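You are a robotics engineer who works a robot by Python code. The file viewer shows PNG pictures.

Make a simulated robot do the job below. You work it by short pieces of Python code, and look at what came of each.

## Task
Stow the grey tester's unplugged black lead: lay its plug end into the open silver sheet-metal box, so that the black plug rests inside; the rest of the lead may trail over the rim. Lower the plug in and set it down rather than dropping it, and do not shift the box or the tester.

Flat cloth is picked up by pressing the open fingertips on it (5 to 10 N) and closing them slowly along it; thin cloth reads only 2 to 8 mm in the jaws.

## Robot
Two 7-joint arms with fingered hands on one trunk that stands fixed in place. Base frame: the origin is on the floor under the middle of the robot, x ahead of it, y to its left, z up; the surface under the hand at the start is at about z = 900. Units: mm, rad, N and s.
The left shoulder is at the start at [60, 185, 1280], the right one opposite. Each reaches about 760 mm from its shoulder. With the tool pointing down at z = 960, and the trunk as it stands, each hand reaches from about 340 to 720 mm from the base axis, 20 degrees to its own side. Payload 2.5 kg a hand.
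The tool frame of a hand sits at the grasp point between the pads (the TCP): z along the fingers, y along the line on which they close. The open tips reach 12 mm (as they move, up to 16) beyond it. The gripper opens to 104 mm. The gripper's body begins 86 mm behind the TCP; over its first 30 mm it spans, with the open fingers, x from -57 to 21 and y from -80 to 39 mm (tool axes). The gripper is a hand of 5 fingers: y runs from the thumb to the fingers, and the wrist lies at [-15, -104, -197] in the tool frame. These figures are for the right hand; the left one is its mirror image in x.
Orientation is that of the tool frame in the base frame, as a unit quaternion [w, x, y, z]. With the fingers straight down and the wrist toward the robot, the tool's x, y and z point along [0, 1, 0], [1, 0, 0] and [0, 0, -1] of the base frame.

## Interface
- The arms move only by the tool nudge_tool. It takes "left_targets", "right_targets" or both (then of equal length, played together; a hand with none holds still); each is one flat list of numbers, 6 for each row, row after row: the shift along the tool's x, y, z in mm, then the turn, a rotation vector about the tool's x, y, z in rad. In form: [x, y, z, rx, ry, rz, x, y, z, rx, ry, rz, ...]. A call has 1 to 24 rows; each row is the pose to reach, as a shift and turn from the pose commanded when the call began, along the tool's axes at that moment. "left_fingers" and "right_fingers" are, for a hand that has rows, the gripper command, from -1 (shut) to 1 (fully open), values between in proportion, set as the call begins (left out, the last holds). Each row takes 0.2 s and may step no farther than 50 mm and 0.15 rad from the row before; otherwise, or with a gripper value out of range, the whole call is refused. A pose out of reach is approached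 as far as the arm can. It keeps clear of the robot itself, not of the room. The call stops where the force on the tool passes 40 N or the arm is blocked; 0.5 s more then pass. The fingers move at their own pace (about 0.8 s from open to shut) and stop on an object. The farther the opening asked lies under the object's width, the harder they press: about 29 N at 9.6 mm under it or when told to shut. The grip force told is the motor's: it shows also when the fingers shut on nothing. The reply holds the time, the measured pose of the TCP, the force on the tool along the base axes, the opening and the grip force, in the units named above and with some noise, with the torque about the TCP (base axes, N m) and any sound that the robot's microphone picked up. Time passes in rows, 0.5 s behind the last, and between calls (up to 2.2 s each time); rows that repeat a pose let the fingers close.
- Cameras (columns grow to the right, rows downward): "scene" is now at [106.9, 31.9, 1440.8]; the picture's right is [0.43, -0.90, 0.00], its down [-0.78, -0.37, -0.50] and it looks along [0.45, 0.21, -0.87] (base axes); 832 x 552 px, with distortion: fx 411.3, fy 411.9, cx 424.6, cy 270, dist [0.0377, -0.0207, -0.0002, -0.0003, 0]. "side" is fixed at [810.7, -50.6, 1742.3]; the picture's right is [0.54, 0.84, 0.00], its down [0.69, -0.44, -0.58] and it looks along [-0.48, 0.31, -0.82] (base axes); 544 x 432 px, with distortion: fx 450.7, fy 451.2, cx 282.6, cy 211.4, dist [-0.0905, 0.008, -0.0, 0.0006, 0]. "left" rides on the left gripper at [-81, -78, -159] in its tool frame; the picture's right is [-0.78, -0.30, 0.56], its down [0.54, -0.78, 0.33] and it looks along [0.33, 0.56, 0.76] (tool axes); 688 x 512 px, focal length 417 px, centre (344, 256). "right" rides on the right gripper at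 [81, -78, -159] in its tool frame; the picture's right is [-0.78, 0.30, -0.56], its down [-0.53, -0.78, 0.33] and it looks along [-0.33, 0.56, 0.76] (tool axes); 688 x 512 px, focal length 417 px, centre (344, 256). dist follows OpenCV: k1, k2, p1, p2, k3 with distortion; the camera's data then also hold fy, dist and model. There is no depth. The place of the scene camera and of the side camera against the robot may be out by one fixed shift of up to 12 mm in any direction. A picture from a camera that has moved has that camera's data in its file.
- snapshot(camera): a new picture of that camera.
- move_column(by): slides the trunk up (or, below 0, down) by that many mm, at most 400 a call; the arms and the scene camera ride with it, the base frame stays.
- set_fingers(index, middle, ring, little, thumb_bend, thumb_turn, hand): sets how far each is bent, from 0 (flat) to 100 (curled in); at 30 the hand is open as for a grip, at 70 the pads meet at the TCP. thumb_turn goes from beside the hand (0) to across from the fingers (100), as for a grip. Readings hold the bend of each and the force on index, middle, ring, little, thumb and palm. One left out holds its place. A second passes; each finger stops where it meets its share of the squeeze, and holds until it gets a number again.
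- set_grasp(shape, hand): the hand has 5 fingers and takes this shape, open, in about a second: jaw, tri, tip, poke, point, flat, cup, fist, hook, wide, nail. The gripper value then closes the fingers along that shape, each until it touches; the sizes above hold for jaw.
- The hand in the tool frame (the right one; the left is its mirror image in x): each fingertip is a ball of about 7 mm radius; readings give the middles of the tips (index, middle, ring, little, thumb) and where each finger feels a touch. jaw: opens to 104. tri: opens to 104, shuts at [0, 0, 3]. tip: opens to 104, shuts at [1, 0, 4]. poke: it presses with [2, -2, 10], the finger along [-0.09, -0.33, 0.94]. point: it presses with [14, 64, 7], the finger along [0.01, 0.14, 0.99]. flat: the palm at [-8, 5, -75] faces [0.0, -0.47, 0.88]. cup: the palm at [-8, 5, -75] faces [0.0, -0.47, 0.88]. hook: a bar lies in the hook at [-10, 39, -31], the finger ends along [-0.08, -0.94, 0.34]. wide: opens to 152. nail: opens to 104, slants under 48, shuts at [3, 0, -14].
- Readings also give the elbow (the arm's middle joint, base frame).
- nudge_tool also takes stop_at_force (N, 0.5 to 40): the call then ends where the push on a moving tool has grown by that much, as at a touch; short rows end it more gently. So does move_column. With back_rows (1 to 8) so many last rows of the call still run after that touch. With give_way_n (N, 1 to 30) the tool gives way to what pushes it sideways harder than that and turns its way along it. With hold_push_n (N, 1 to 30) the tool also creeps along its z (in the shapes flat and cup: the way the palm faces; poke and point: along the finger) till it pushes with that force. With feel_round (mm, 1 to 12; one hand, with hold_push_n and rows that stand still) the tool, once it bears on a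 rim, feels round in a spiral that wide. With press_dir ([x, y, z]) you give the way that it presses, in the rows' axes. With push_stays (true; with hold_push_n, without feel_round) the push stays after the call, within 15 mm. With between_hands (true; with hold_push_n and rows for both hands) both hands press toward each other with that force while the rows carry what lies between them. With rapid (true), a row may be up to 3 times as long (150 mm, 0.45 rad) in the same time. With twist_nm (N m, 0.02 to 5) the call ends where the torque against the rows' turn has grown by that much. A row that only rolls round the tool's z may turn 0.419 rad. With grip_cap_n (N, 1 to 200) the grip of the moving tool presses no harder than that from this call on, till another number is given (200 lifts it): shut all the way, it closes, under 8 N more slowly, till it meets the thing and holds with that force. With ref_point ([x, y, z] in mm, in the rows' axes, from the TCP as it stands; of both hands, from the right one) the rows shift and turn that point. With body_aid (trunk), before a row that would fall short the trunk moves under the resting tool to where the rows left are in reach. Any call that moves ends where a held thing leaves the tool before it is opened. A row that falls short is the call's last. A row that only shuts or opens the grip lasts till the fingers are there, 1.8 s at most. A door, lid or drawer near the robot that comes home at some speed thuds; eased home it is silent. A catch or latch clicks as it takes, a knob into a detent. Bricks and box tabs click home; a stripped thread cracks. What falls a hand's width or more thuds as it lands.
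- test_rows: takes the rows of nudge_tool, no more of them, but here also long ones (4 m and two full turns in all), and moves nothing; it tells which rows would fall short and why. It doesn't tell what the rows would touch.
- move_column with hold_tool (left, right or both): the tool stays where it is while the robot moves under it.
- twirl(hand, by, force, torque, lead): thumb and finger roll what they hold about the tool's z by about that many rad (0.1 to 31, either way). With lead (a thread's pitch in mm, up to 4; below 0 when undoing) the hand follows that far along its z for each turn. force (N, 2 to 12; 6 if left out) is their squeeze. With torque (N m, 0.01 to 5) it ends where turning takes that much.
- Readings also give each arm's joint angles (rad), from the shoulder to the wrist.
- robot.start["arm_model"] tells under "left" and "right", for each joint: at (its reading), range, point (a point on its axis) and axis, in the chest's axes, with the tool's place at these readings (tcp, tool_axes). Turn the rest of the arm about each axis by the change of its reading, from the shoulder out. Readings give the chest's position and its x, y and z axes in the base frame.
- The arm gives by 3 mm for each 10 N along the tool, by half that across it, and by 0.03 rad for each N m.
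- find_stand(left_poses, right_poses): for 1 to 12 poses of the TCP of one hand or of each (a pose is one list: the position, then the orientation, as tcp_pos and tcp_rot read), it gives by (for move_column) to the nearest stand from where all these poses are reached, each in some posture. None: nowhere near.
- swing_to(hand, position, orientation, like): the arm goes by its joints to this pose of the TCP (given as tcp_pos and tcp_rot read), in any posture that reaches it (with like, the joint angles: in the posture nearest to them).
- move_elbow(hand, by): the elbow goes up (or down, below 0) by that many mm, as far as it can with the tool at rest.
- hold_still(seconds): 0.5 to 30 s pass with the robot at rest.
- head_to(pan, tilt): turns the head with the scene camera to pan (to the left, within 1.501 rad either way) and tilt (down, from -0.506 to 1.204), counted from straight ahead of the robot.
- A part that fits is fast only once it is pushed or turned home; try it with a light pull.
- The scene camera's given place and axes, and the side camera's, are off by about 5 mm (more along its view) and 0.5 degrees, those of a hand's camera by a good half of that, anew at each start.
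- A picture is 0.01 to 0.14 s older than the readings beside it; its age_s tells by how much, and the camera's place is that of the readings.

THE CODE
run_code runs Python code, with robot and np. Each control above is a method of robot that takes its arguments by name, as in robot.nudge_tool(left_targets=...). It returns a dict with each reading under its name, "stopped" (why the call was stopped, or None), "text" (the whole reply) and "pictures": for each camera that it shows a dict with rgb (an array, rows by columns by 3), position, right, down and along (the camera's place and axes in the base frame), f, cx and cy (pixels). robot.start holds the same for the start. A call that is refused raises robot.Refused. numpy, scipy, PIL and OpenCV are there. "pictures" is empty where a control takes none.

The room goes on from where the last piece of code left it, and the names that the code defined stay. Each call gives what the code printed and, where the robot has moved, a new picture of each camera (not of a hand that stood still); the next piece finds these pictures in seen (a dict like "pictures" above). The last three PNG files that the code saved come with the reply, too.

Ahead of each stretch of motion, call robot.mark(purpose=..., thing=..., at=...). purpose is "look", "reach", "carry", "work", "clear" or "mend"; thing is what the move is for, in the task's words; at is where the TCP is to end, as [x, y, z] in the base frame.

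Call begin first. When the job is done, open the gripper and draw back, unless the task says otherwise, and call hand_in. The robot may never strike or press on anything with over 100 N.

Request:
begin()

```text
The code runs in /workdir/runs/start0.
time_s: 0.0
left_tcp_pos: [342.3, 392.9, 1286.4]
left_tcp_rot: [0.0, 0.707, 0.707, 0.001]
left_force: [-0.4, -0.4, 0.0]
left_torque: [0.0, -0.02, -0.04]
left_opening: 103.7
left_grip_force: 0.1
left_shape: jaw
left_bend: [30.0, 30.0, 30.0, 30.0, 30.0, 97.0]
left_finger forces: [0.0, 0.0, 0.0, 0.1, 0.1, 0.1]
left_fingertips: [[-5.2, 58.2, 3.3], [11.2, 59.0, 4.4], [27.2, 59.9, 0.0], [42.8, 57.0, -18.8], [0.4, -59.1, 2.0]]
left_joint angles: [-0.119, 1.541, 0.983, 1.855, 1.613, -1.785, 0.265]
left_elbow: [71.8, 454.0, 1287.1]
right_tcp_pos: [481.5, 61.5, 1262.3]
right_tcp_rot: [0.0, 0.707, 0.707, 0.0]
right_force: [0.3, -0.2, -0.4]
right_torque: [-0.01, 0.01, 0.03]
right_opening: 103.5
right_grip_force: 0.1
right_shape: jaw
right_bend: [30.0, 30.0, 30.0, 30.0, 30.0, 97.0]
right_finger forces: [0.0, 0.0, 0.0, 0.0, 0.1, 0.0]
right_fingertips: [[6.4, 58.6, 3.2], [-10.8, 58.9, 3.7], [-27.8, 58.7, 0.9], [-42.9, 57.0, -19.2], [-0.1, -59.0, 1.4]]
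right_joint angles: [2.065, 0.117, -1.536, 1.396, -1.723, 1.56, -1.862]
right_elbow: [298.2, -193.8, 1407.8]
trunk travel left (down, up): [-675.0, 265.0]
chest position: [0.8, 1.1, 1279.1]
chest axes: [[1.0, 0.0, 0.0], [0.0, 1.0, 0.0], [0.0, 0.0, 1.0]]
head pan, tilt: [0.445, 1.051]
at 0 s; pictures: scene, right, left, side
```

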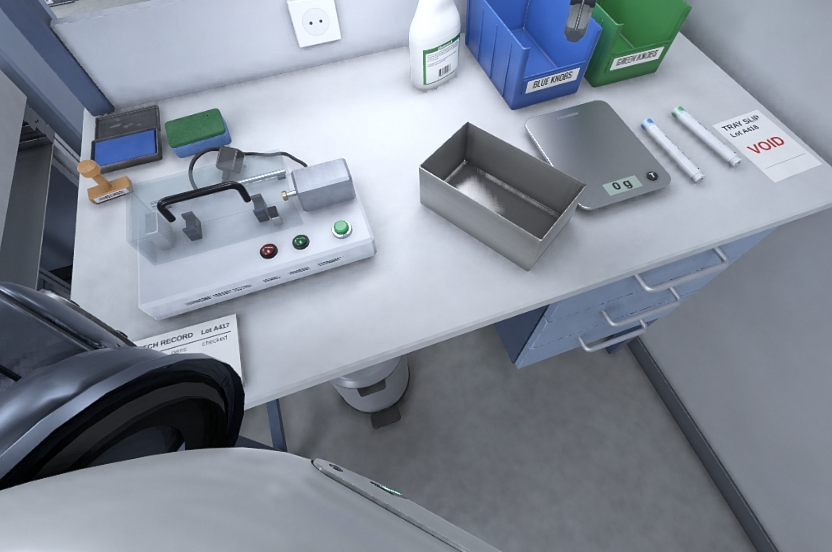

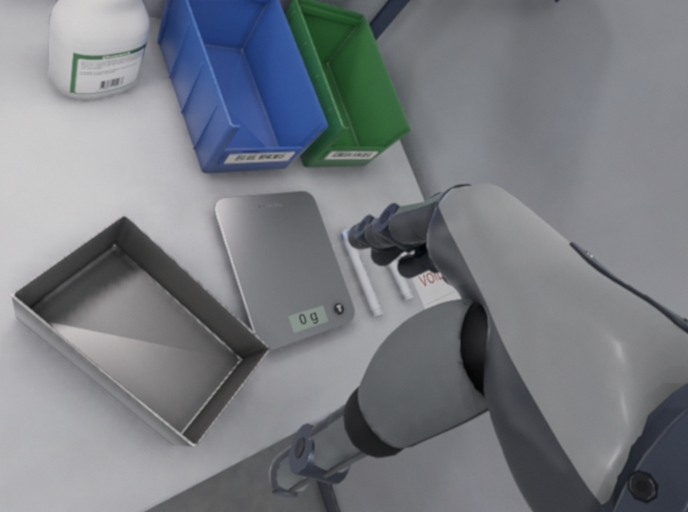

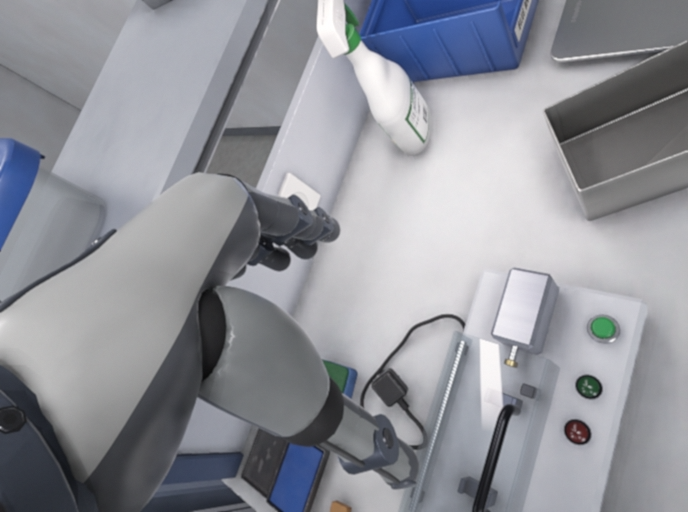

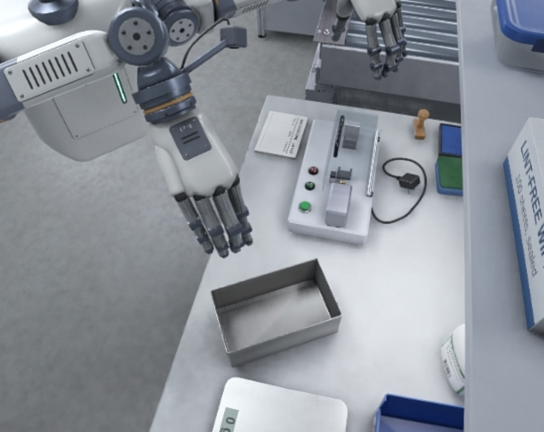

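```python
import numpy as np, cv2, json
from PIL import Image
S=robot.start
print(S.keys())
P=S['pictures']
for k,v in P.items():
    print(k,{a:(b if a!='rgb' else b.shape) for a,b in v.items()})
print(json.dumps(S['arm_model'],default=str))
def crop(p,box,s,name):
    im=Image.fromarray(p['rgb']).crop(box)
    im=im.resize((int(im.width*s),int(im.height*s)),Image.BICUBIC)
    im.save(name)
crop(P['scene'],(140,100,380,260),5,'a.png')
crop(P['side'],(330,120,470,260),7,'b.png')
crop(P['left'],(320,280,520,480),5,'c.png')
```

```text
dict_keys(['stopped', 'text', 'time_s', 'left_tcp_pos', 'left_tcp_rot', 'left_force', 'left_torque', 'left_opening', 'left_grip_force', 'left_shape', 'left_bend', 'left_finger forces', 'left_fingertips', 'left_joint angles', 'left_elbow', 'right_tcp_pos', 'right_tcp_rot', 'right_force', 'right_torque', 'right_opening', 'right_grip_force', 'right_shape', 'right_bend', 'right_finger forces', 'right_fingertips', 'right_joint angles', 'right_elbow', 'trunk travel left (down, up)', 'chest position', 'chest axes', 'head pan, tilt', 'pictures', 'arm_model'])
scene {'position': array([ 106.9,   31.9, 1440.8]), 'right': array([ 0.4304, -0.9026,  0.    ]), 'down': array([-0.7835, -0.3736, -0.4965]), 'along': array([ 0.4482,  0.2137, -0.868 ]), 'f': 411.3, 'cx': 424.6, 'cy': 270.0, 'fy': 411.9, 'dist': array([ 0.0377, -0.0207, -0.0002, -0.0003,  0.    ]), 'model': 'radial', 'age_s': 0.016, 'rgb': (552, 832, 3)}
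right {'position': array([ 403.6,  142.3, 1421.8]), 'right': array([ 0.2953, -0.7761,  0.5572]), 'down': array([-0.7778, -0.534 , -0.3314]), 'along': array([ 0.5547, -0.3356, -0.7613]), 'f': 417.3, 'cx': 344.0, 'cy': 256.0, 'age_s': 0.045, 'rgb': (512, 688, 3)}
left {'position': array([ 263.9,  310.6, 1445.3]), 'right': array([-0.2983, -0.7744, -0.5579]), 'down': array([-0.7755,  0.5374, -0.3313]), 'along': array([ 0.5564,  0.3338, -0.7609]), 'f': 417.3, 'cx': 344.0, 'cy': 256.0, 'age_s': 0.029, 'rgb': (512, 688, 3)}
side {'position': array([ 810.7,  -50.6, 1742.3]), 'right': array([0.5419, 0.8405, 0.    ]), 'down': array([ 0.6874, -0.4432, -0.5754]), 'along': array([-0.4836,  0.3118, -0.8179]), 'f': 450.7, 'cx': 282.6, 'cy': 211.4, 'fy': 451.2, 'dist': array([-0.0905,  0.008 , -0.    ,  0.0006,  0.    ]), 'model': 'radial', 'age_s': 0.016, 'rgb': (432, 544, 3)}
{"left": {"at": [-0.11798, 1.5413, 0.98227, 1.85528, 1.61234, -1.78617, 0.26546], "range": [[-1.15192, 2.96706], [-0.40143, 2.56563], [-2.56563, 2.56563], [0.03491, 2.51327], [-2.86234, 2.86234], [-2.00713, 2.00713], [-3.00197, 3.00197]], "point": [[60.0, 126.2, 0.0], [60.0, 185.0, 0.0], [59.7, 266.0, -2.4], [72.0, 455.4, 7.3], [127.5, 453.3, 72.4], [237.9, 407.9, 202.9], [271.0, 407.9, 158.9]], "axis": [[0.0, -1.0, 0.0], [0.993, 0.0, -0.1178], [0.0035, -0.9996, 0.0293], [0.7607, -0.0164, -0.6489], [-0.624, 0.257, -0.738], [-0.2103, -0.9648, -0.1582], [-0.6018, 0.0003, 0.7987]], "slides": [false, false, false, false, false, false, false], "tcp": [342.3, 392.9, 5.6], "tool_axes": [[0.0008, 1.0, 0.0003], [1.0, -0.0008, 0.0], [0.0, 0.0003, -1.0]]}, "right": {"at": [2.06403, 0.11624, -1.53659, 1.39696, -1.72247, 1.56102, -1.86227], "range": [[-1.15192, 2.96706], [-0.40143, 2.56563], [-2.56563, 2.56563], [0.03491, 2.51327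], [-2.86234, 2.86234], [-2.00713, 2.00713], [-3.00197, 3.00197]], "point": [[60.0, -126.2, 0.0], [60.0, -185.0, 0.0], [130.9, -194.4, 38.1], [297.9, -196.5, 128.7], [334.5, -122.5, 151.4], [376.2, 46.8, 180.6], [409.3, 46.8, 136.7]], "axis": [[0.0, -1.0, 0.0], [0.4735, 0.0, -0.8808], [0.8748, -0.116, 0.4703], [-0.4767, -0.034, 0.8784], [0.2359, 0.9577, 0.1651], [-0.765, 0.2878, -0.5761], [0.6015, -0.0002, -0.7989]], "slides": [false, false, false, false, false, false, false], "tcp": [480.6, 61.8, -16.7], "tool_axes": [[0.0005, 1.0, 0.0002], [1.0, -0.0005, -0.0004], [-0.0004, 0.0002, -1.0]]}}
at 0 s; pictures: a.png, b.png, c.png
```

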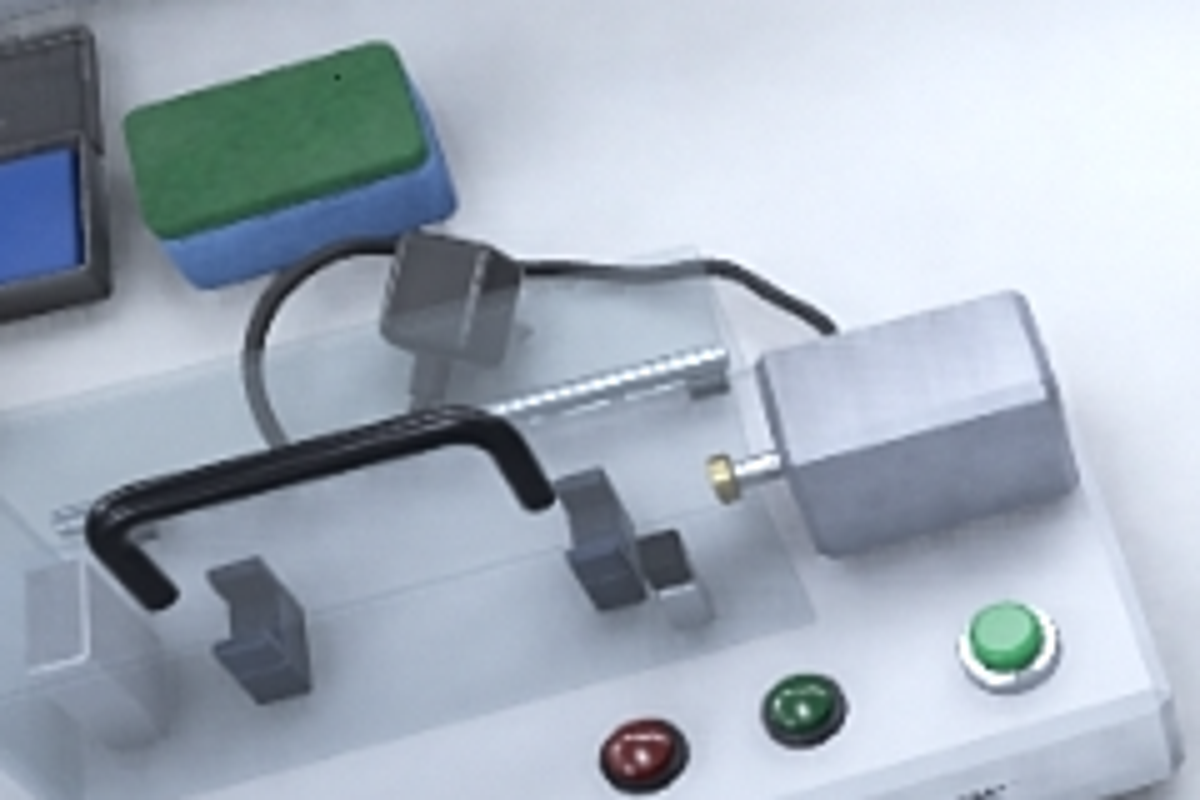

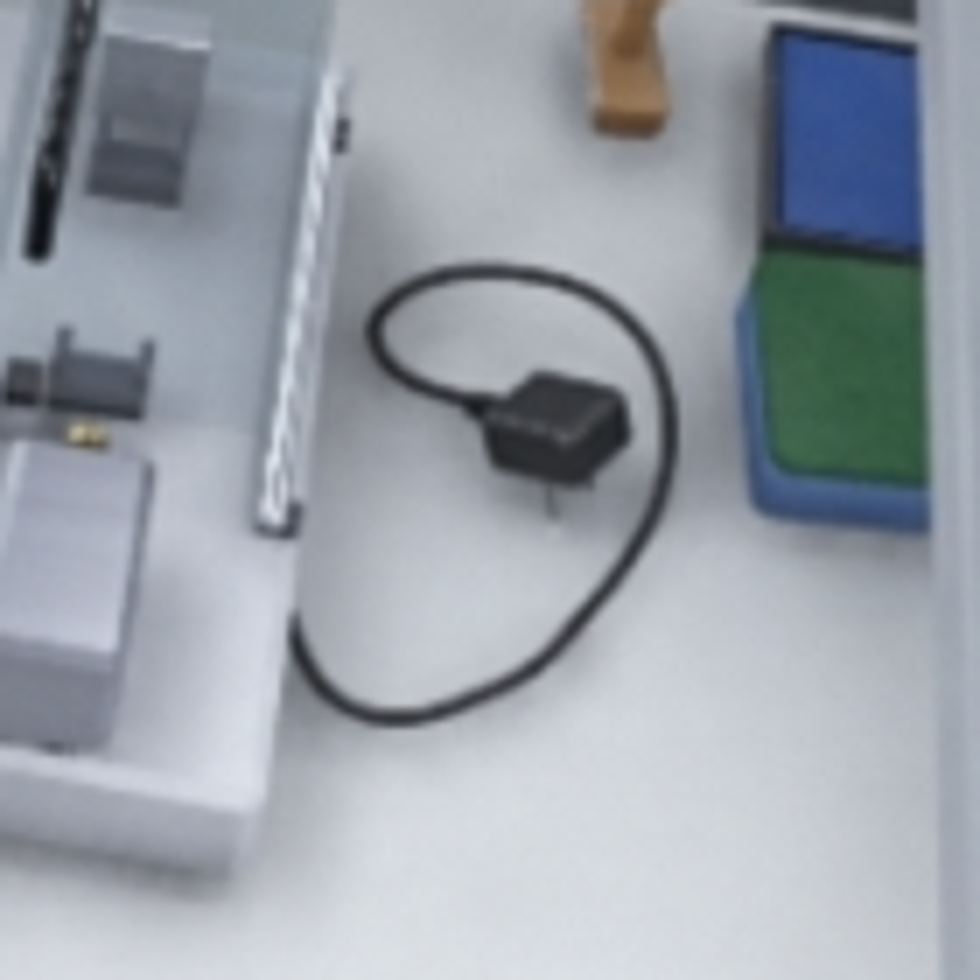

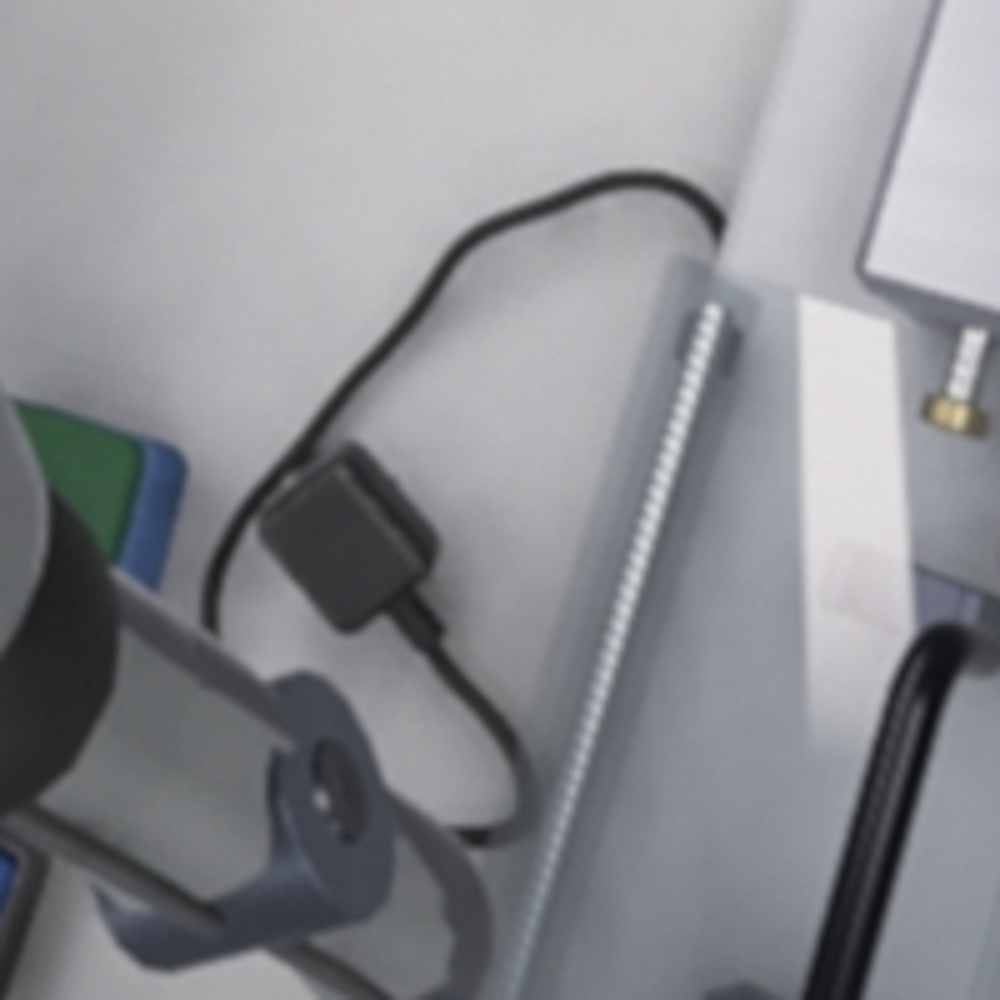

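```python
from scipy.spatial.transform import Rotation as R
def ray(p,u,v):
    fx=p['f'];fy=p.get('fy',fx)
    K=np.array([[fx,0,p['cx']],[0,fy,p['cy']],[0,0,1]])
    d=np.array(p.get('dist',np.zeros(5)),float)
    x,y=cv2.undistortPoints(np.array([[[u,v]]],float),K,d)[0,0]
    r=np.array(p['along'])+x*np.array(p['right'])+y*np.array(p['down'])
    return np.array(p['position'],float),r/np.linalg.norm(r)
def onz(p,u,v,z):
    o,r=ray(p,u,v);return o+r*(z-o[2])/r[2]
def tri(*obs):
    A=np.zeros((3,3));b=np.zeros(3);rs=[]
    for p,u,v in obs:
        o,r=ray(p,u,v);M=np.eye(3)-np.outer(r,r);A+=M;b+=M@o;rs.append((o,r))
    X=np.linalg.solve(A,b)
    return X.round(1),[round(float(np.linalg.norm(np.cross(X-o,r))),1) for o,r in rs]
def proj(p,X):
    X=np.atleast_2d(np.array(X,float))-p['position']
    c=np.stack([X@p['right'],X@p['down'],X@p['along']],1)
    fx=p['f'];fy=p.get('fy',fx)
    K=np.array([[fx,0,p['cx']],[0,fy,p['cy']],[0,0,1]])
    uv,_=cv2.projectPoints(c,np.zeros(3),np.zeros(3),K,np.array(p.get('dist',np.zeros(5)),float))
    return uv[:,0]
sc,sd,L,Rr=P['scene'],P['side'],P['left'],P['right']
print('green btn',tri((sc,341.3,227),(sd,304.5,206),(L,603,327)))
print('red lamp',tri((sc,268.5,251),(sd,313,170.5),(L,577,432)))
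print('brass',tri((sc,284.3,195.6),(sd,342.4,182),(L,511,363)))
print('box rim A',tri((sc,469,123),(sd,340,315.5),(Rr,124,217)))
print('box rim B',tri((sc,420,166),(sd,317.5,260),(Rr,14,297),(L,577,190)))
print('box rim C',tri((sc,541,242),(sd,211,291),(Rr,194,445)))
print('box rim D',tri((sc,586,184),(sd,228,354),(Rr,268,349)))
print('plug top',tri((sc,227,158),(sd,409,178),(L,387,388)))
crop(sc,(400,100,610,290),5,'a.png')
crop(sd,(195,245,355,380),7,'b.png')
crop(Rr,(0,200,290,460),4,'c.png')
```

```text
green btn (array([364.5, 288.6, 964.9]), [2.9, 3.7, 1.9])
red lamp (array([290.3, 362.8, 958.3]), [4.0, 4.5, 1.4])
brass (array([368. , 382.4, 983.2]), [4.5, 6.2, 2.1])
box rim A (array([607.4, 196.1, 989.7]), [3.1, 4.1, 4.6])
box rim B (array([494. , 226.6, 988.1]), [3.0, 5.1, 6.5, 1.7])
box rim C (array([442.7,  26.7, 990.1]), [3.3, 3.9, 1.7])
box rim D (array([559.9,  -2. , 991. ]), [3.7, 3.5, 5.3])
plug top (array([417.7, 544.4, 940.5]), [4.2, 5.9, 1.8])
at 0 s; pictures: a.png, b.png, c.png
```

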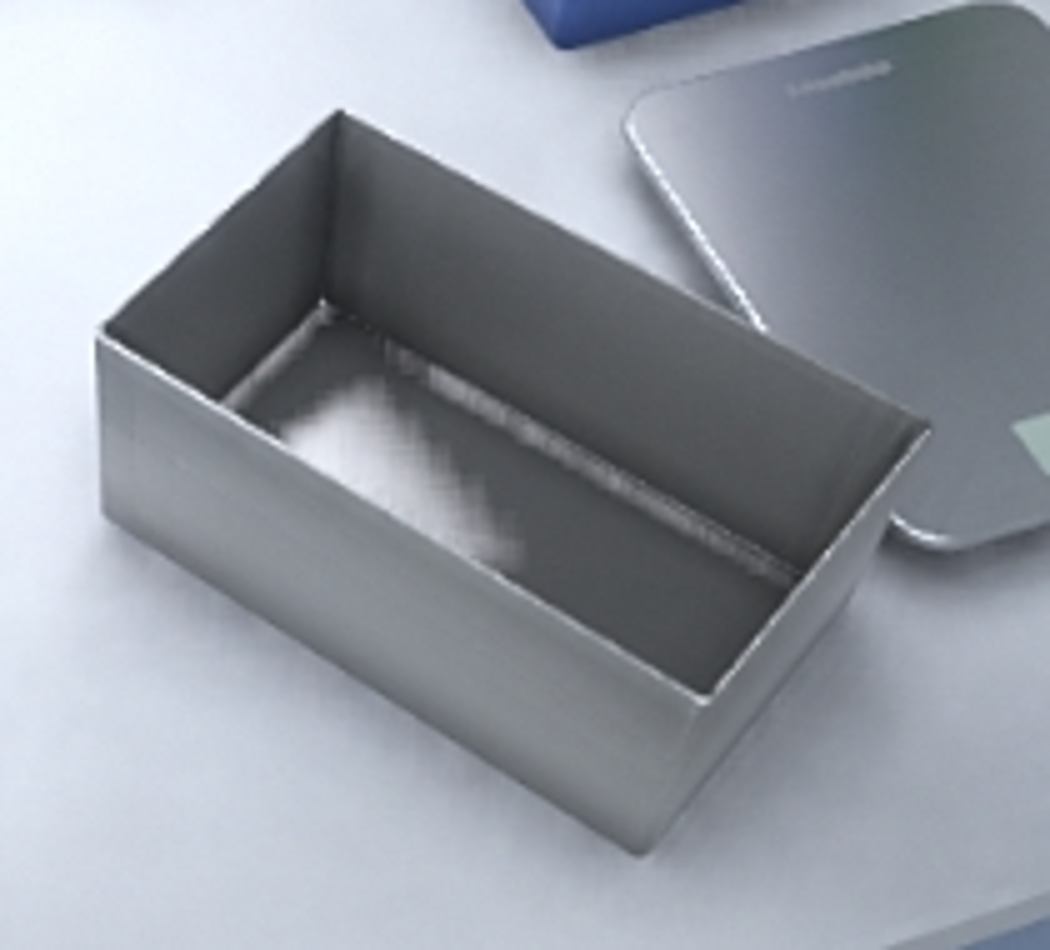

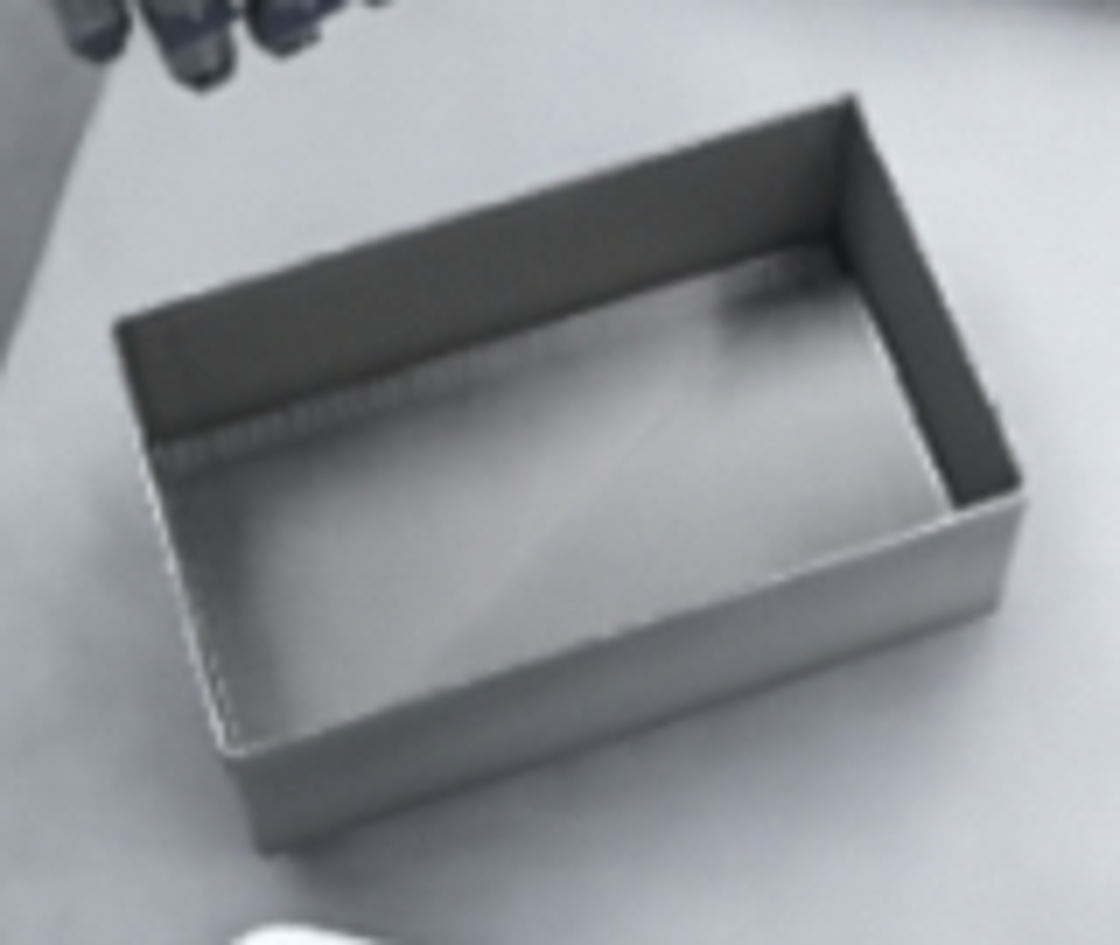

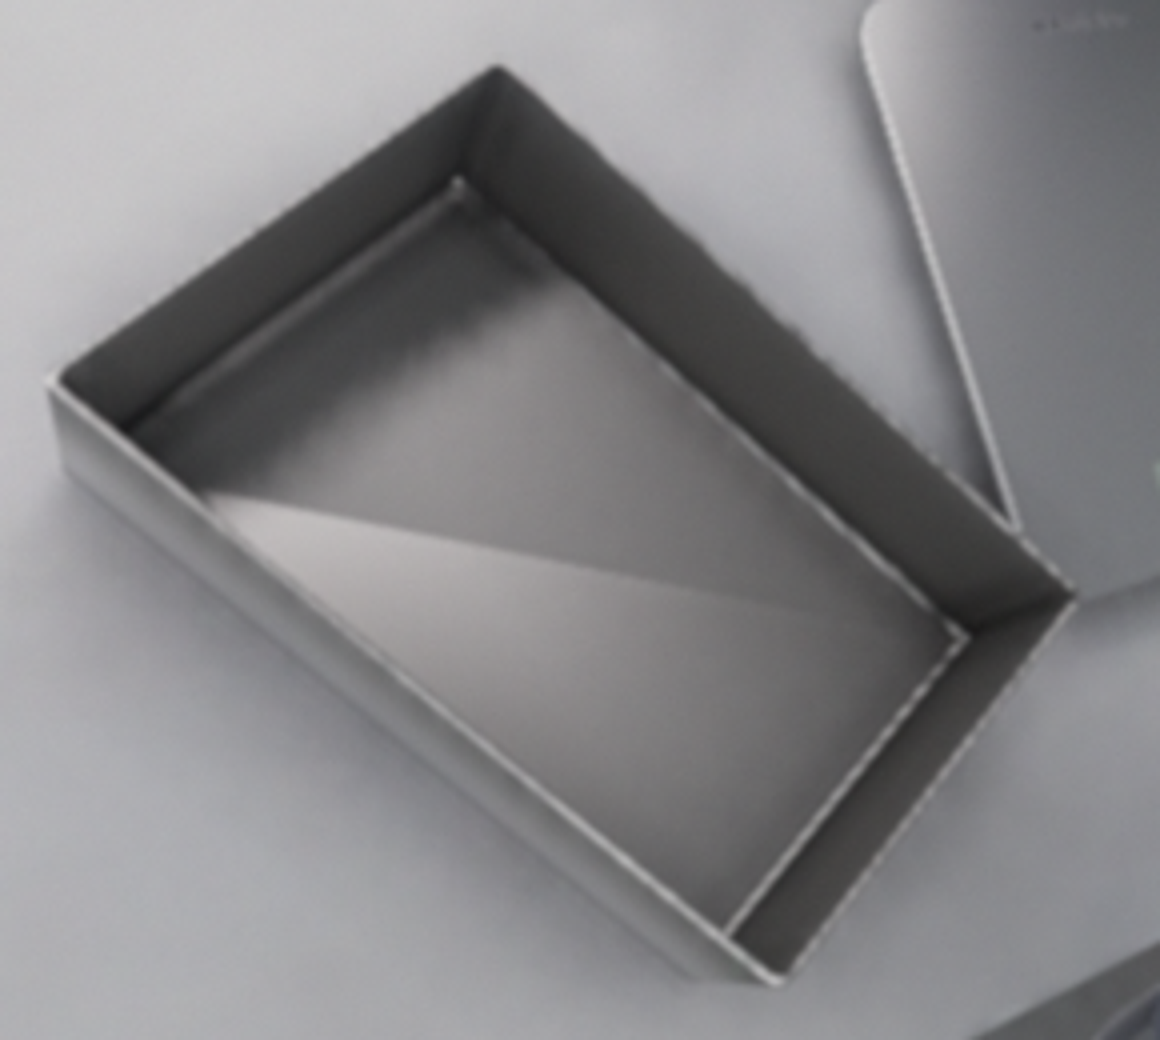

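```python
from PIL import ImageDraw
def cropg(p,box,s,name,pts=None,step=10,gamma=1.0):
    a=p['rgb']
    if gamma!=1: a=(255*(a/255.)**gamma).astype(np.uint8)
    im=Image.fromarray(a).crop(box)
    im=im.resize((int(im.width*s),int(im.height*s)),Image.BICUBIC)
    d=ImageDraw.Draw(im)
    for x in range((box[0]//step+1)*step,box[2],step):
        X=(x-box[0]+.5)*s; d.line([(X,0),(X,8)],fill=(255,0,0)); d.text((X+2,8),str(x),fill=(255,0,0))
    for y in range((box[1]//step+1)*step,box[3],step):
        Y=(y-box[1]+.5)*s; d.line([(0,Y),(8,Y)],fill=(255,0,0)); d.text((10,Y-5),str(y),fill=(255,0,0))
    if pts is not None:
        for u,v in pts:
            X=(u-box[0]+.5)*s;Y=(v-box[1]+.5)*s
            d.ellipse([X-3,Y-3,X+3,Y+3],outline=(255,0,255))
    im.save(name)
cropg(sc,(195,130,265,195),14,'a.png',gamma=0.6)
cropg(sd,(375,150,435,210),16,'b.png',gamma=0.6)
cropg(L,(355,355,435,435),12,'c.png',gamma=0.6)
```

```text
at 0 s; pictures: a.png, b.png, c.png
```

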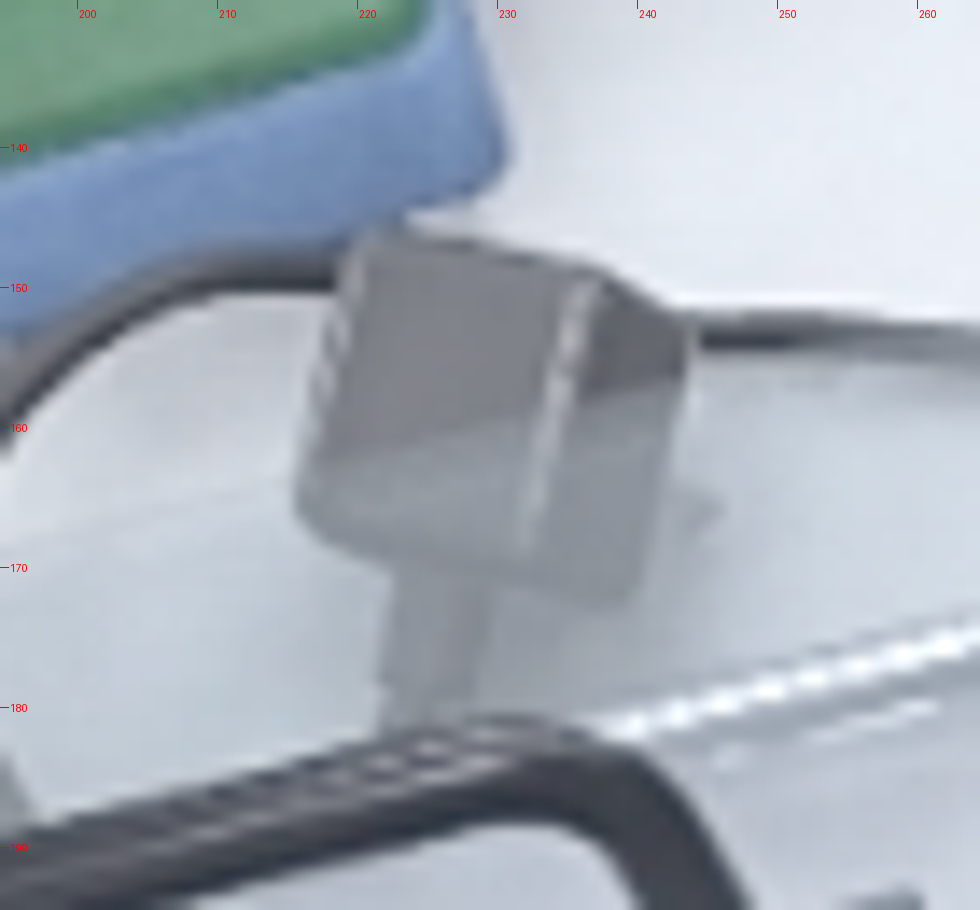

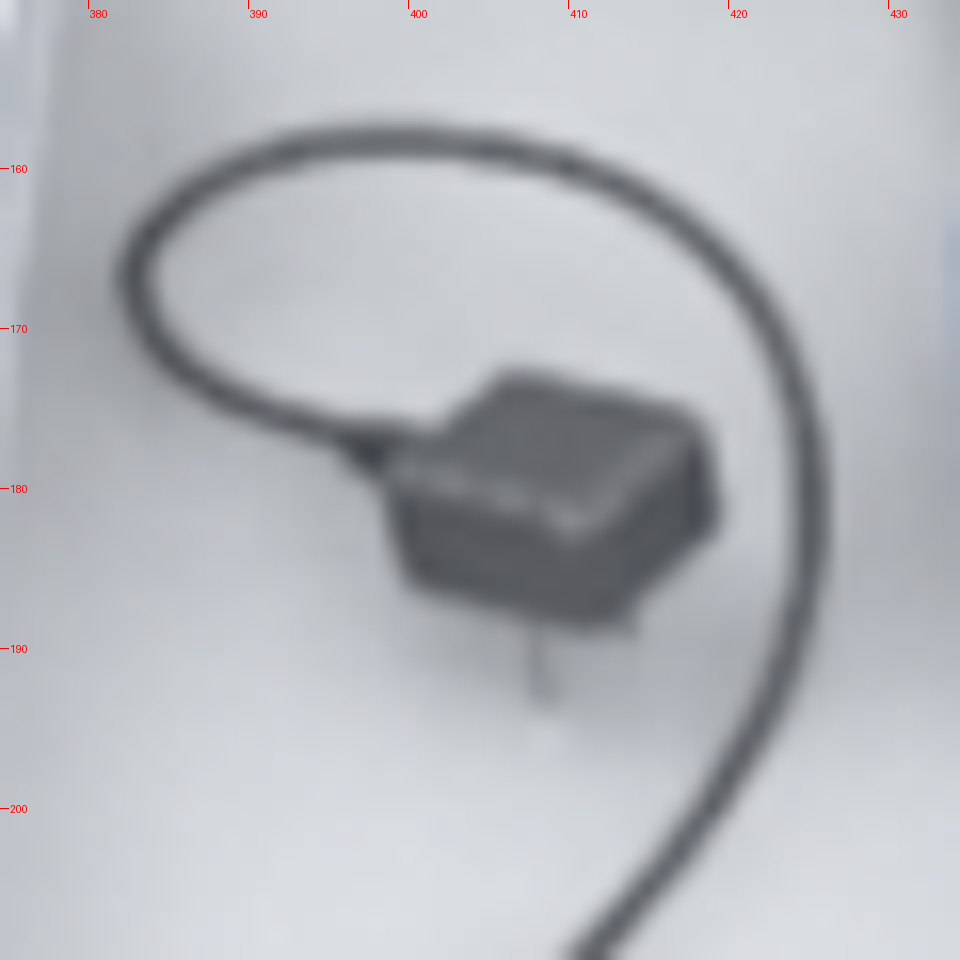

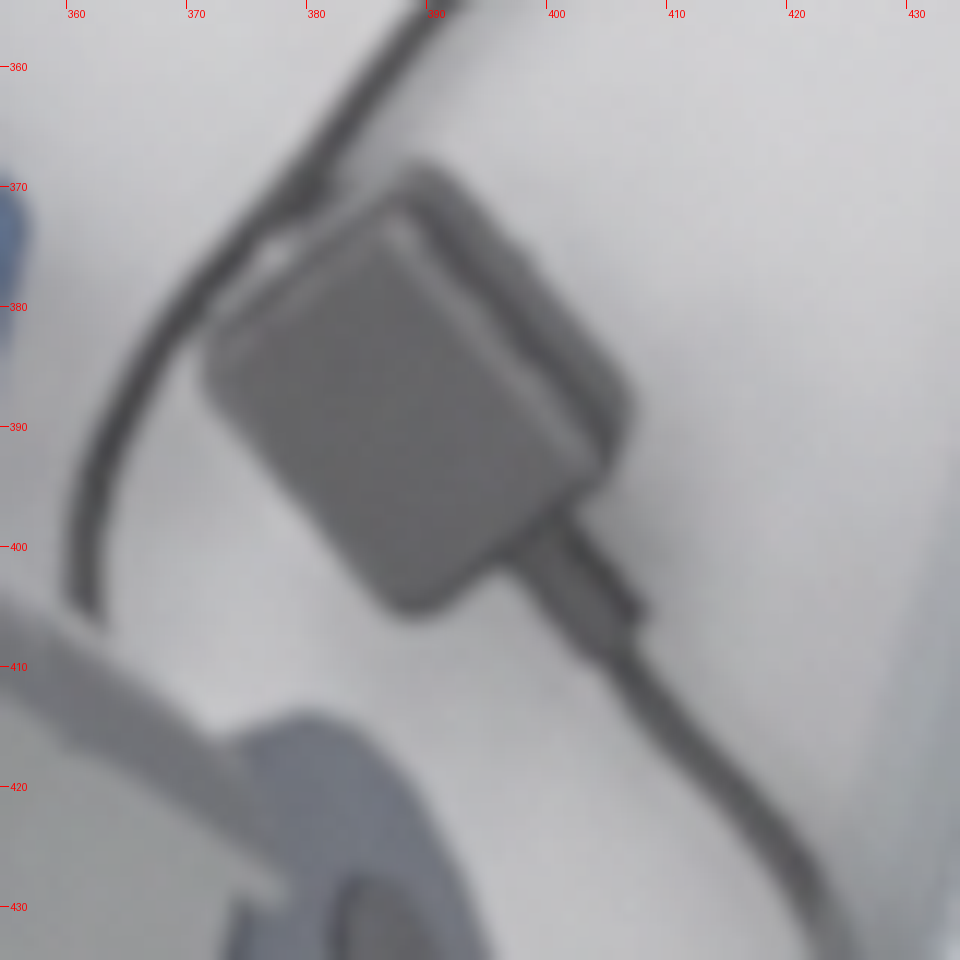

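```python
cropg(sc,(110,130,390,330),4,'a.png',step=20)
cropg(sd,(245,90,470,260),5,'b.png',step=20)
cropg(L,(400,250,660,512),4,'c.png',step=20)
```

```text
at 0 s; pictures: a.png, b.png, c.png
```

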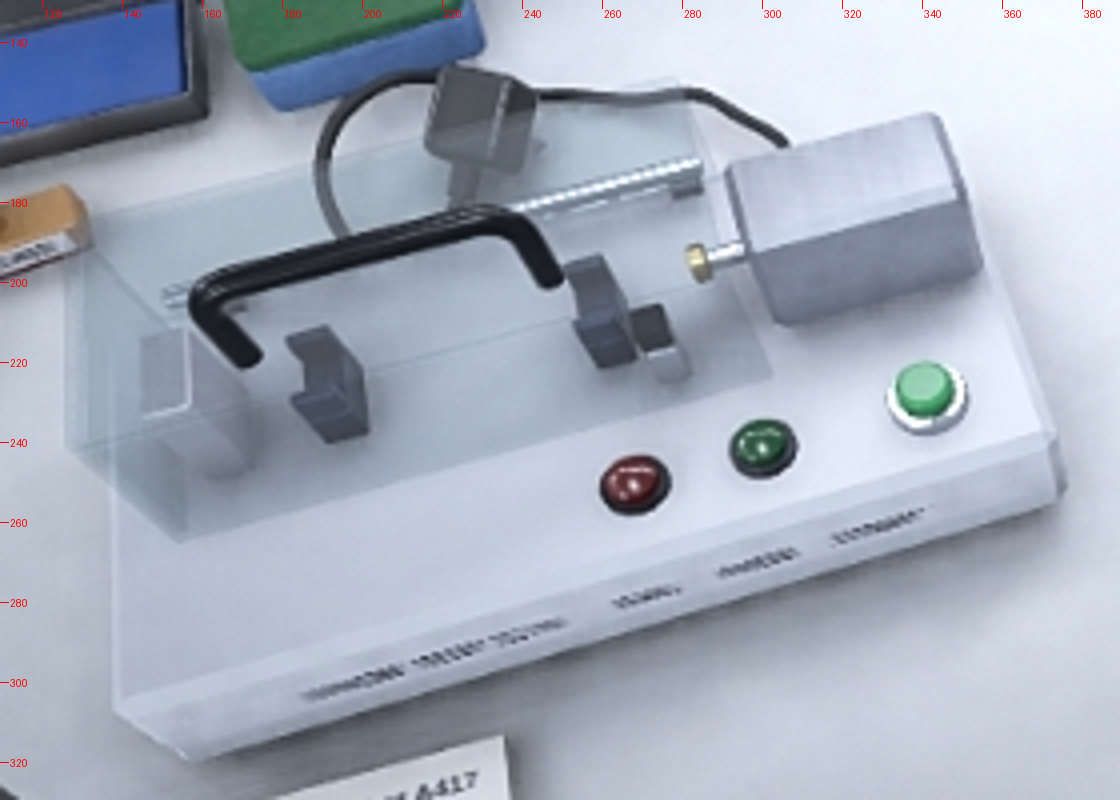

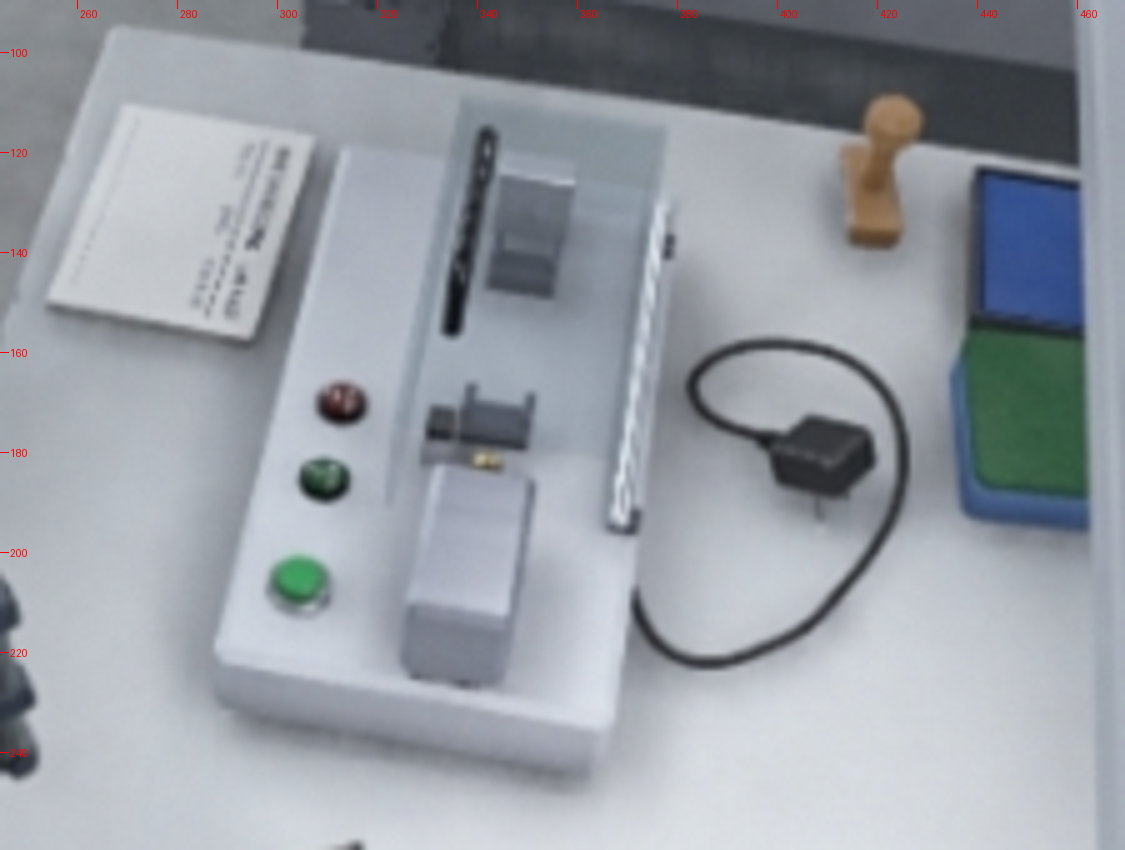

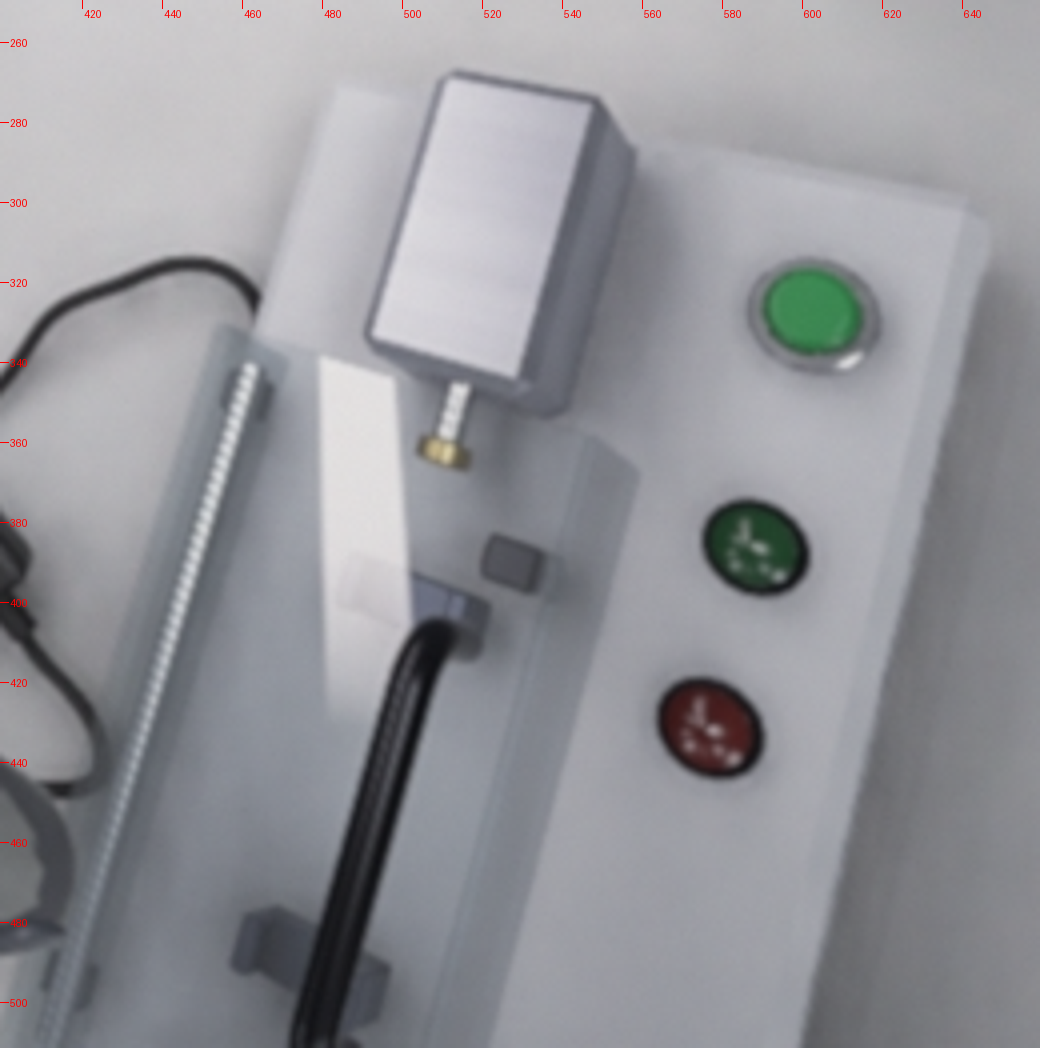

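```python
from scipy.optimize import least_squares
def cp(u,v,box,s): return (box[0]+u/s-.5,box[1]+v/s-.5)
a=lambda u,v:cp(u,v,(110,130),4); b=lambda u,v:cp(u,v,(245,90),5); c=lambda u,v:cp(u,v,(400,250),4)
a2=lambda u,v:cp(u,v,(400,100),5); b2=lambda u,v:cp(u,v,(195,245),7); r2=lambda u,v:cp(u,v,(0,200),4)
M={
'btn':{'scene':a(924,386),'side':b(299,577),'left':c(812,308)},
'glamp':{'scene':a(763,447),'side':b(324,479),'left':c(755,547)},
'rlamp':{'scene':a(635,483),'side':b(342,402),'left':c(710,727)},
'brass':{'scene':a(698,262),'side':b(487,460),'left':c(444,451)},
'sw':{'scene':a(650,312),'side':b(441,415),'left':c(512,563)},
'A':{'scene':a2(340,113),'side':b2(1022,490),'right':r2(498,67)},
'B':{'scene':a2(101,332),'side':b2(852,95),'right':r2(52,379)},
'C':{'scene':a2(706,699),'side':b2(115,325),'right':r2(780,982)},
'D':{'scene':a2(929,427),'side':b2(232,752),'right':r2(1075,595)},
'paper':{'scene':a(503,738),'side':b(251,340)},
'hinge':{'scene':a(700,166),'side':b(620,528),'left':c(251,366)},
'tare':{'scene':(652.5,176),'right':(339,308.5)},
'Bbot':{'scene':a2(104,514),'right':r2(65,470)},
'Ain':{'scene':a2(325,305),'right':r2(458,182)},
'blk1':{'scene':a(955,196),'side':b(408,603),'left':c(597,101)},
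'blk2':{'scene':a(932,114),'side':b(513,612),'left':c(447,74)},
}
M['A']['left']=(545,110) if False else None
del M['A']['left']
cams=['scene','side','left','right']
def adj(p,x):
    q=dict(p);Rm=R.from_rotvec(x[3:6]).as_matrix()
    q['position']=p['position']+x[:3]
    for k in('right','down','along'): q[k]=Rm@p[k]
    return q
names=list(M)
X0=np.array([tri(*[(P[k],*uv) for k,uv in M[n].items()])[0] for n in names])
sig={'scene':(7,.009),'side':(7,.009),'left':(2.5,.005),'right':(2.5,.005)}
def res(x):
    r=[];Q={k:adj(P[k],x[6*i:6*i+6]) for i,k in enumerate(cams)}
    for i,k in enumerate(cams):
        r+=list(x[6*i:6*i+3]/sig[k][0])+list(x[6*i+3:6*i+6]/sig[k][1])
    X=x[24:].reshape(-1,3)
    for j,n in enumerate(names):
        for k,uv in M[n].items(): r+=list((proj(Q[k],X[j])[0]-uv)/0.6)
    return np.array(r)
so=least_squares(res,np.r_[np.zeros(24),X0.ravel()],loss='soft_l1',x_scale='jac')
x=so.x;Q={k:adj(P[k],x[6*i:6*i+6]) for i,k in enumerate(cams)}
corr={k:x[6*i:6*i+6] for i,k in enumerate(cams)}
print(x[:24].reshape(4,6).round(4))
XL=dict(zip(names,x[24:].reshape(-1,3)))
for n in names: print(n,XL[n].round(1),[ (proj(Q[k],XL[n])[0]-uv).round(1).tolist() for k,uv in M[n].items()])
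```

```text
[[-1.0620e+00 -2.2172e+00  1.6450e-01  5.9000e-03  6.7000e-03 -2.3000e-03]
 [ 6.0830e-01 -1.6415e+00 -3.4837e+00 -4.2000e-03  6.0000e-04  1.2000e-03]
 [-1.6860e-01 -6.7800e-02 -2.2280e+00  3.0000e-04  1.0000e-03 -9.0000e-04]
 [ 2.2570e-01  5.5440e-01  3.5298e+00 -1.0000e-04 -3.0000e-03  1.1000e-03]]
btn [362.7 287.8 963.4] [[0.1, 0.4], [0.1, -0.4], [-0.1, -0.2]]
glamp [320.6 330.3 955.3] [[-0.1, 0.1], [0.1, -0.1], [0.0, -0.1]]
rlamp [289.1 361.8 955.9] [[-0.0, -0.0], [0.0, 0.1], [0.0, 0.0]]
brass [367.  380.7 980.4] [[-0.0, -0.5], [-0.4, 0.7], [-0.0, 0.3]]
sw [336.5 378.8 984.5] [[-0.5, 1.1], [-0.2, -0.3], [-0.2, -0.9]]
A [608.3 196.5 986.8] [[0.2, 0.3], [0.1, -0.2], [0.0, -0.2]]
B [493.2 225.1 987.8] [[0.2, -0.2], [0.2, 0.2], [-0.1, 0.2]]
C [443.6  24.7 986.8] [[-0.1, 0.1], [-0.3, -0.2], [0.0, -0.2]]
D [559.6  -3.9 986.8] [[-0.1, -0.1], [0.1, 0.1], [0.1, 0.2]]
paper [200.6 372.2 909.1] [[0.1, 0.0], [0.1, -0.1]]
hinge [416.2 419.6 962.6] [[0.4, 0.1], [0.2, -0.4], [-0.1, 0.1]]
tare [ 688.6 -102.6  921.1] [[-0.2, 0.1], [0.2, -0.0]]
Bbot [492.6 225.3 903.9] [[0.3, 0.0], [-0.1, -0.0]]
Ain [608.3 195.2 904.6] [[-0.1, -0.0], [0.0, 0.0]]
blk1 [ 420.5  301.3 1000.5] [[0.4, -1.4], [0.8, 0.2], [0.5, 0.8]]
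blk2 [ 447.2  327.8 1002.1] [[-0.5, -0.3], [-1.5, 1.2], [-0.0, 0.0]]
at 0 s; pictures: none, as the robot has not moved
```

```python
qs,qd,ql,qr=Q['scene'],Q['side'],Q['left'],Q['right']
a=lambda u,v:cp(u,v,(195,130),14); b=lambda u,v:cp(u,v,(375,150),16); c=lambda u,v:cp(u,v,(355,355),12)
pl={
'top far-left':[(qs,*a(365,235)),(qd,*b(690,425)),(ql,*c(205,350))],
'top far-right':[(qs,*a(590,275)),(qd,*b(580,520)),(ql,*c(390,215))],
'top near-right':[(qs,*a(525,560)),(qd,*b(395,470)),(ql,*c(595,475))],
'top near-left':[(qs,*a(300,510)),(qd,*b(510,375)),(ql,*c(410,615))],
'bot far-right':[(qs,*a(695,325)),(qd,*b(590,625)),(ql,*c(425,160))],
'bot near-right':[(qs,*a(630,600)),(qd,*b(410,585)),(ql,*c(635,400))],
'relief end':[(qs,*a(425,700)),(qd,*b(345,440)),(ql,*c(615,645))],
'pin':[(qs,*a(715,510)),(qd,*b(545,705))],
}
PL={}
for k,v in pl.items():
    PL[k],e=tri(*v);print(k,PL[k],e)
b1=lambda u,v:cp(u,v,(330,120),7)
pts=[(470,405),(420,388),(385,360),(375,325),(400,290),(450,272),(520,270),(590,290),(640,335),(668,400),(668,470),(645,535),(600,605),(540,665),(470,703),(400,718),(345,705),(310,665),(295,620)]
C=np.array([onz(qd,*b1(*p),906) for p in pts]);print(C.round(0))
print(np.linalg.norm(np.diff(C,axis=0),axis=1).sum())
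c1=lambda u,v:cp(u,v,(320,280),5)
pts=[(720,235),(690,192),(640,178),(560,198),(470,240),(420,305),(350,385),(290,465),(230,540),(210,610)]
print(np.array([onz(ql,*c1(*p),906) for p in pts]).round(0))
pts=[(445,660),(490,720),(522,770),(515,820),(470,835)]
print(np.array([onz(ql,*c1(*p),906) for p in pts]).round(0))
cropg(qs,(140,100,380,260),5,'a.png',pts=proj(qs,C))
cropg(ql,(320,280,520,480),5,'c.png',pts=proj(ql,C))
```

```text
top far-left [427.5 558.  947.1] [1.6, 0.2, 1.4]
top far-right [432.2 531.2 947.4] [0.2, 1.0, 0.9]
top near-right [402.6 526.9 930.5] [0.7, 1.2, 0.9]
top near-left [397.9 553.8 930.7] [0.7, 0.7, 1.2]
bot far-right [440.6 530.5 932.6] [0.8, 0.8, 0.3]
bot near-right [412.  526.  914.8] [0.2, 0.9, 1.1]
relief end [387.9 536.  917.4] [0.3, 0.7, 1.0]
pin [434.9 536.  904.3] [0.2, 0.2]
[[383. 544. 906.]
 [368. 534. 906.]
 [352. 532. 906.]
 [338. 540. 906.]
 [330. 558. 906.]
 [333. 578. 906.]
 [346. 600. 906.]
 [367. 615. 906.]
 [392. 615. 906.]
 [419. 603. 906.]
 [441. 582. 906.]
 [458. 556. 906.]
 [471. 524. 906.]
 [478. 491. 906.]
 [477. 462. 906.]
 [469. 440. 906.]
 [455. 428. 906.]
 [437. 429. 906.]
 [421. 436. 906.]]
432.300181828063
[[450. 422. 906.]
 [464. 424. 906.]
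 [475. 434. 906.]
 [481. 457. 906.]
 [484. 486. 906.]
 [475. 507. 906.]
 [464. 536. 906.]
 [452. 563. 906.]
 [442. 589. 906.]
 [427. 602. 906.]]
[[386. 540. 906.]
 [368. 534. 906.]
 [354. 531. 906.]
 [344. 538. 906.]
 [345. 551. 906.]]
at 0 s; pictures: a.png, c.png
```

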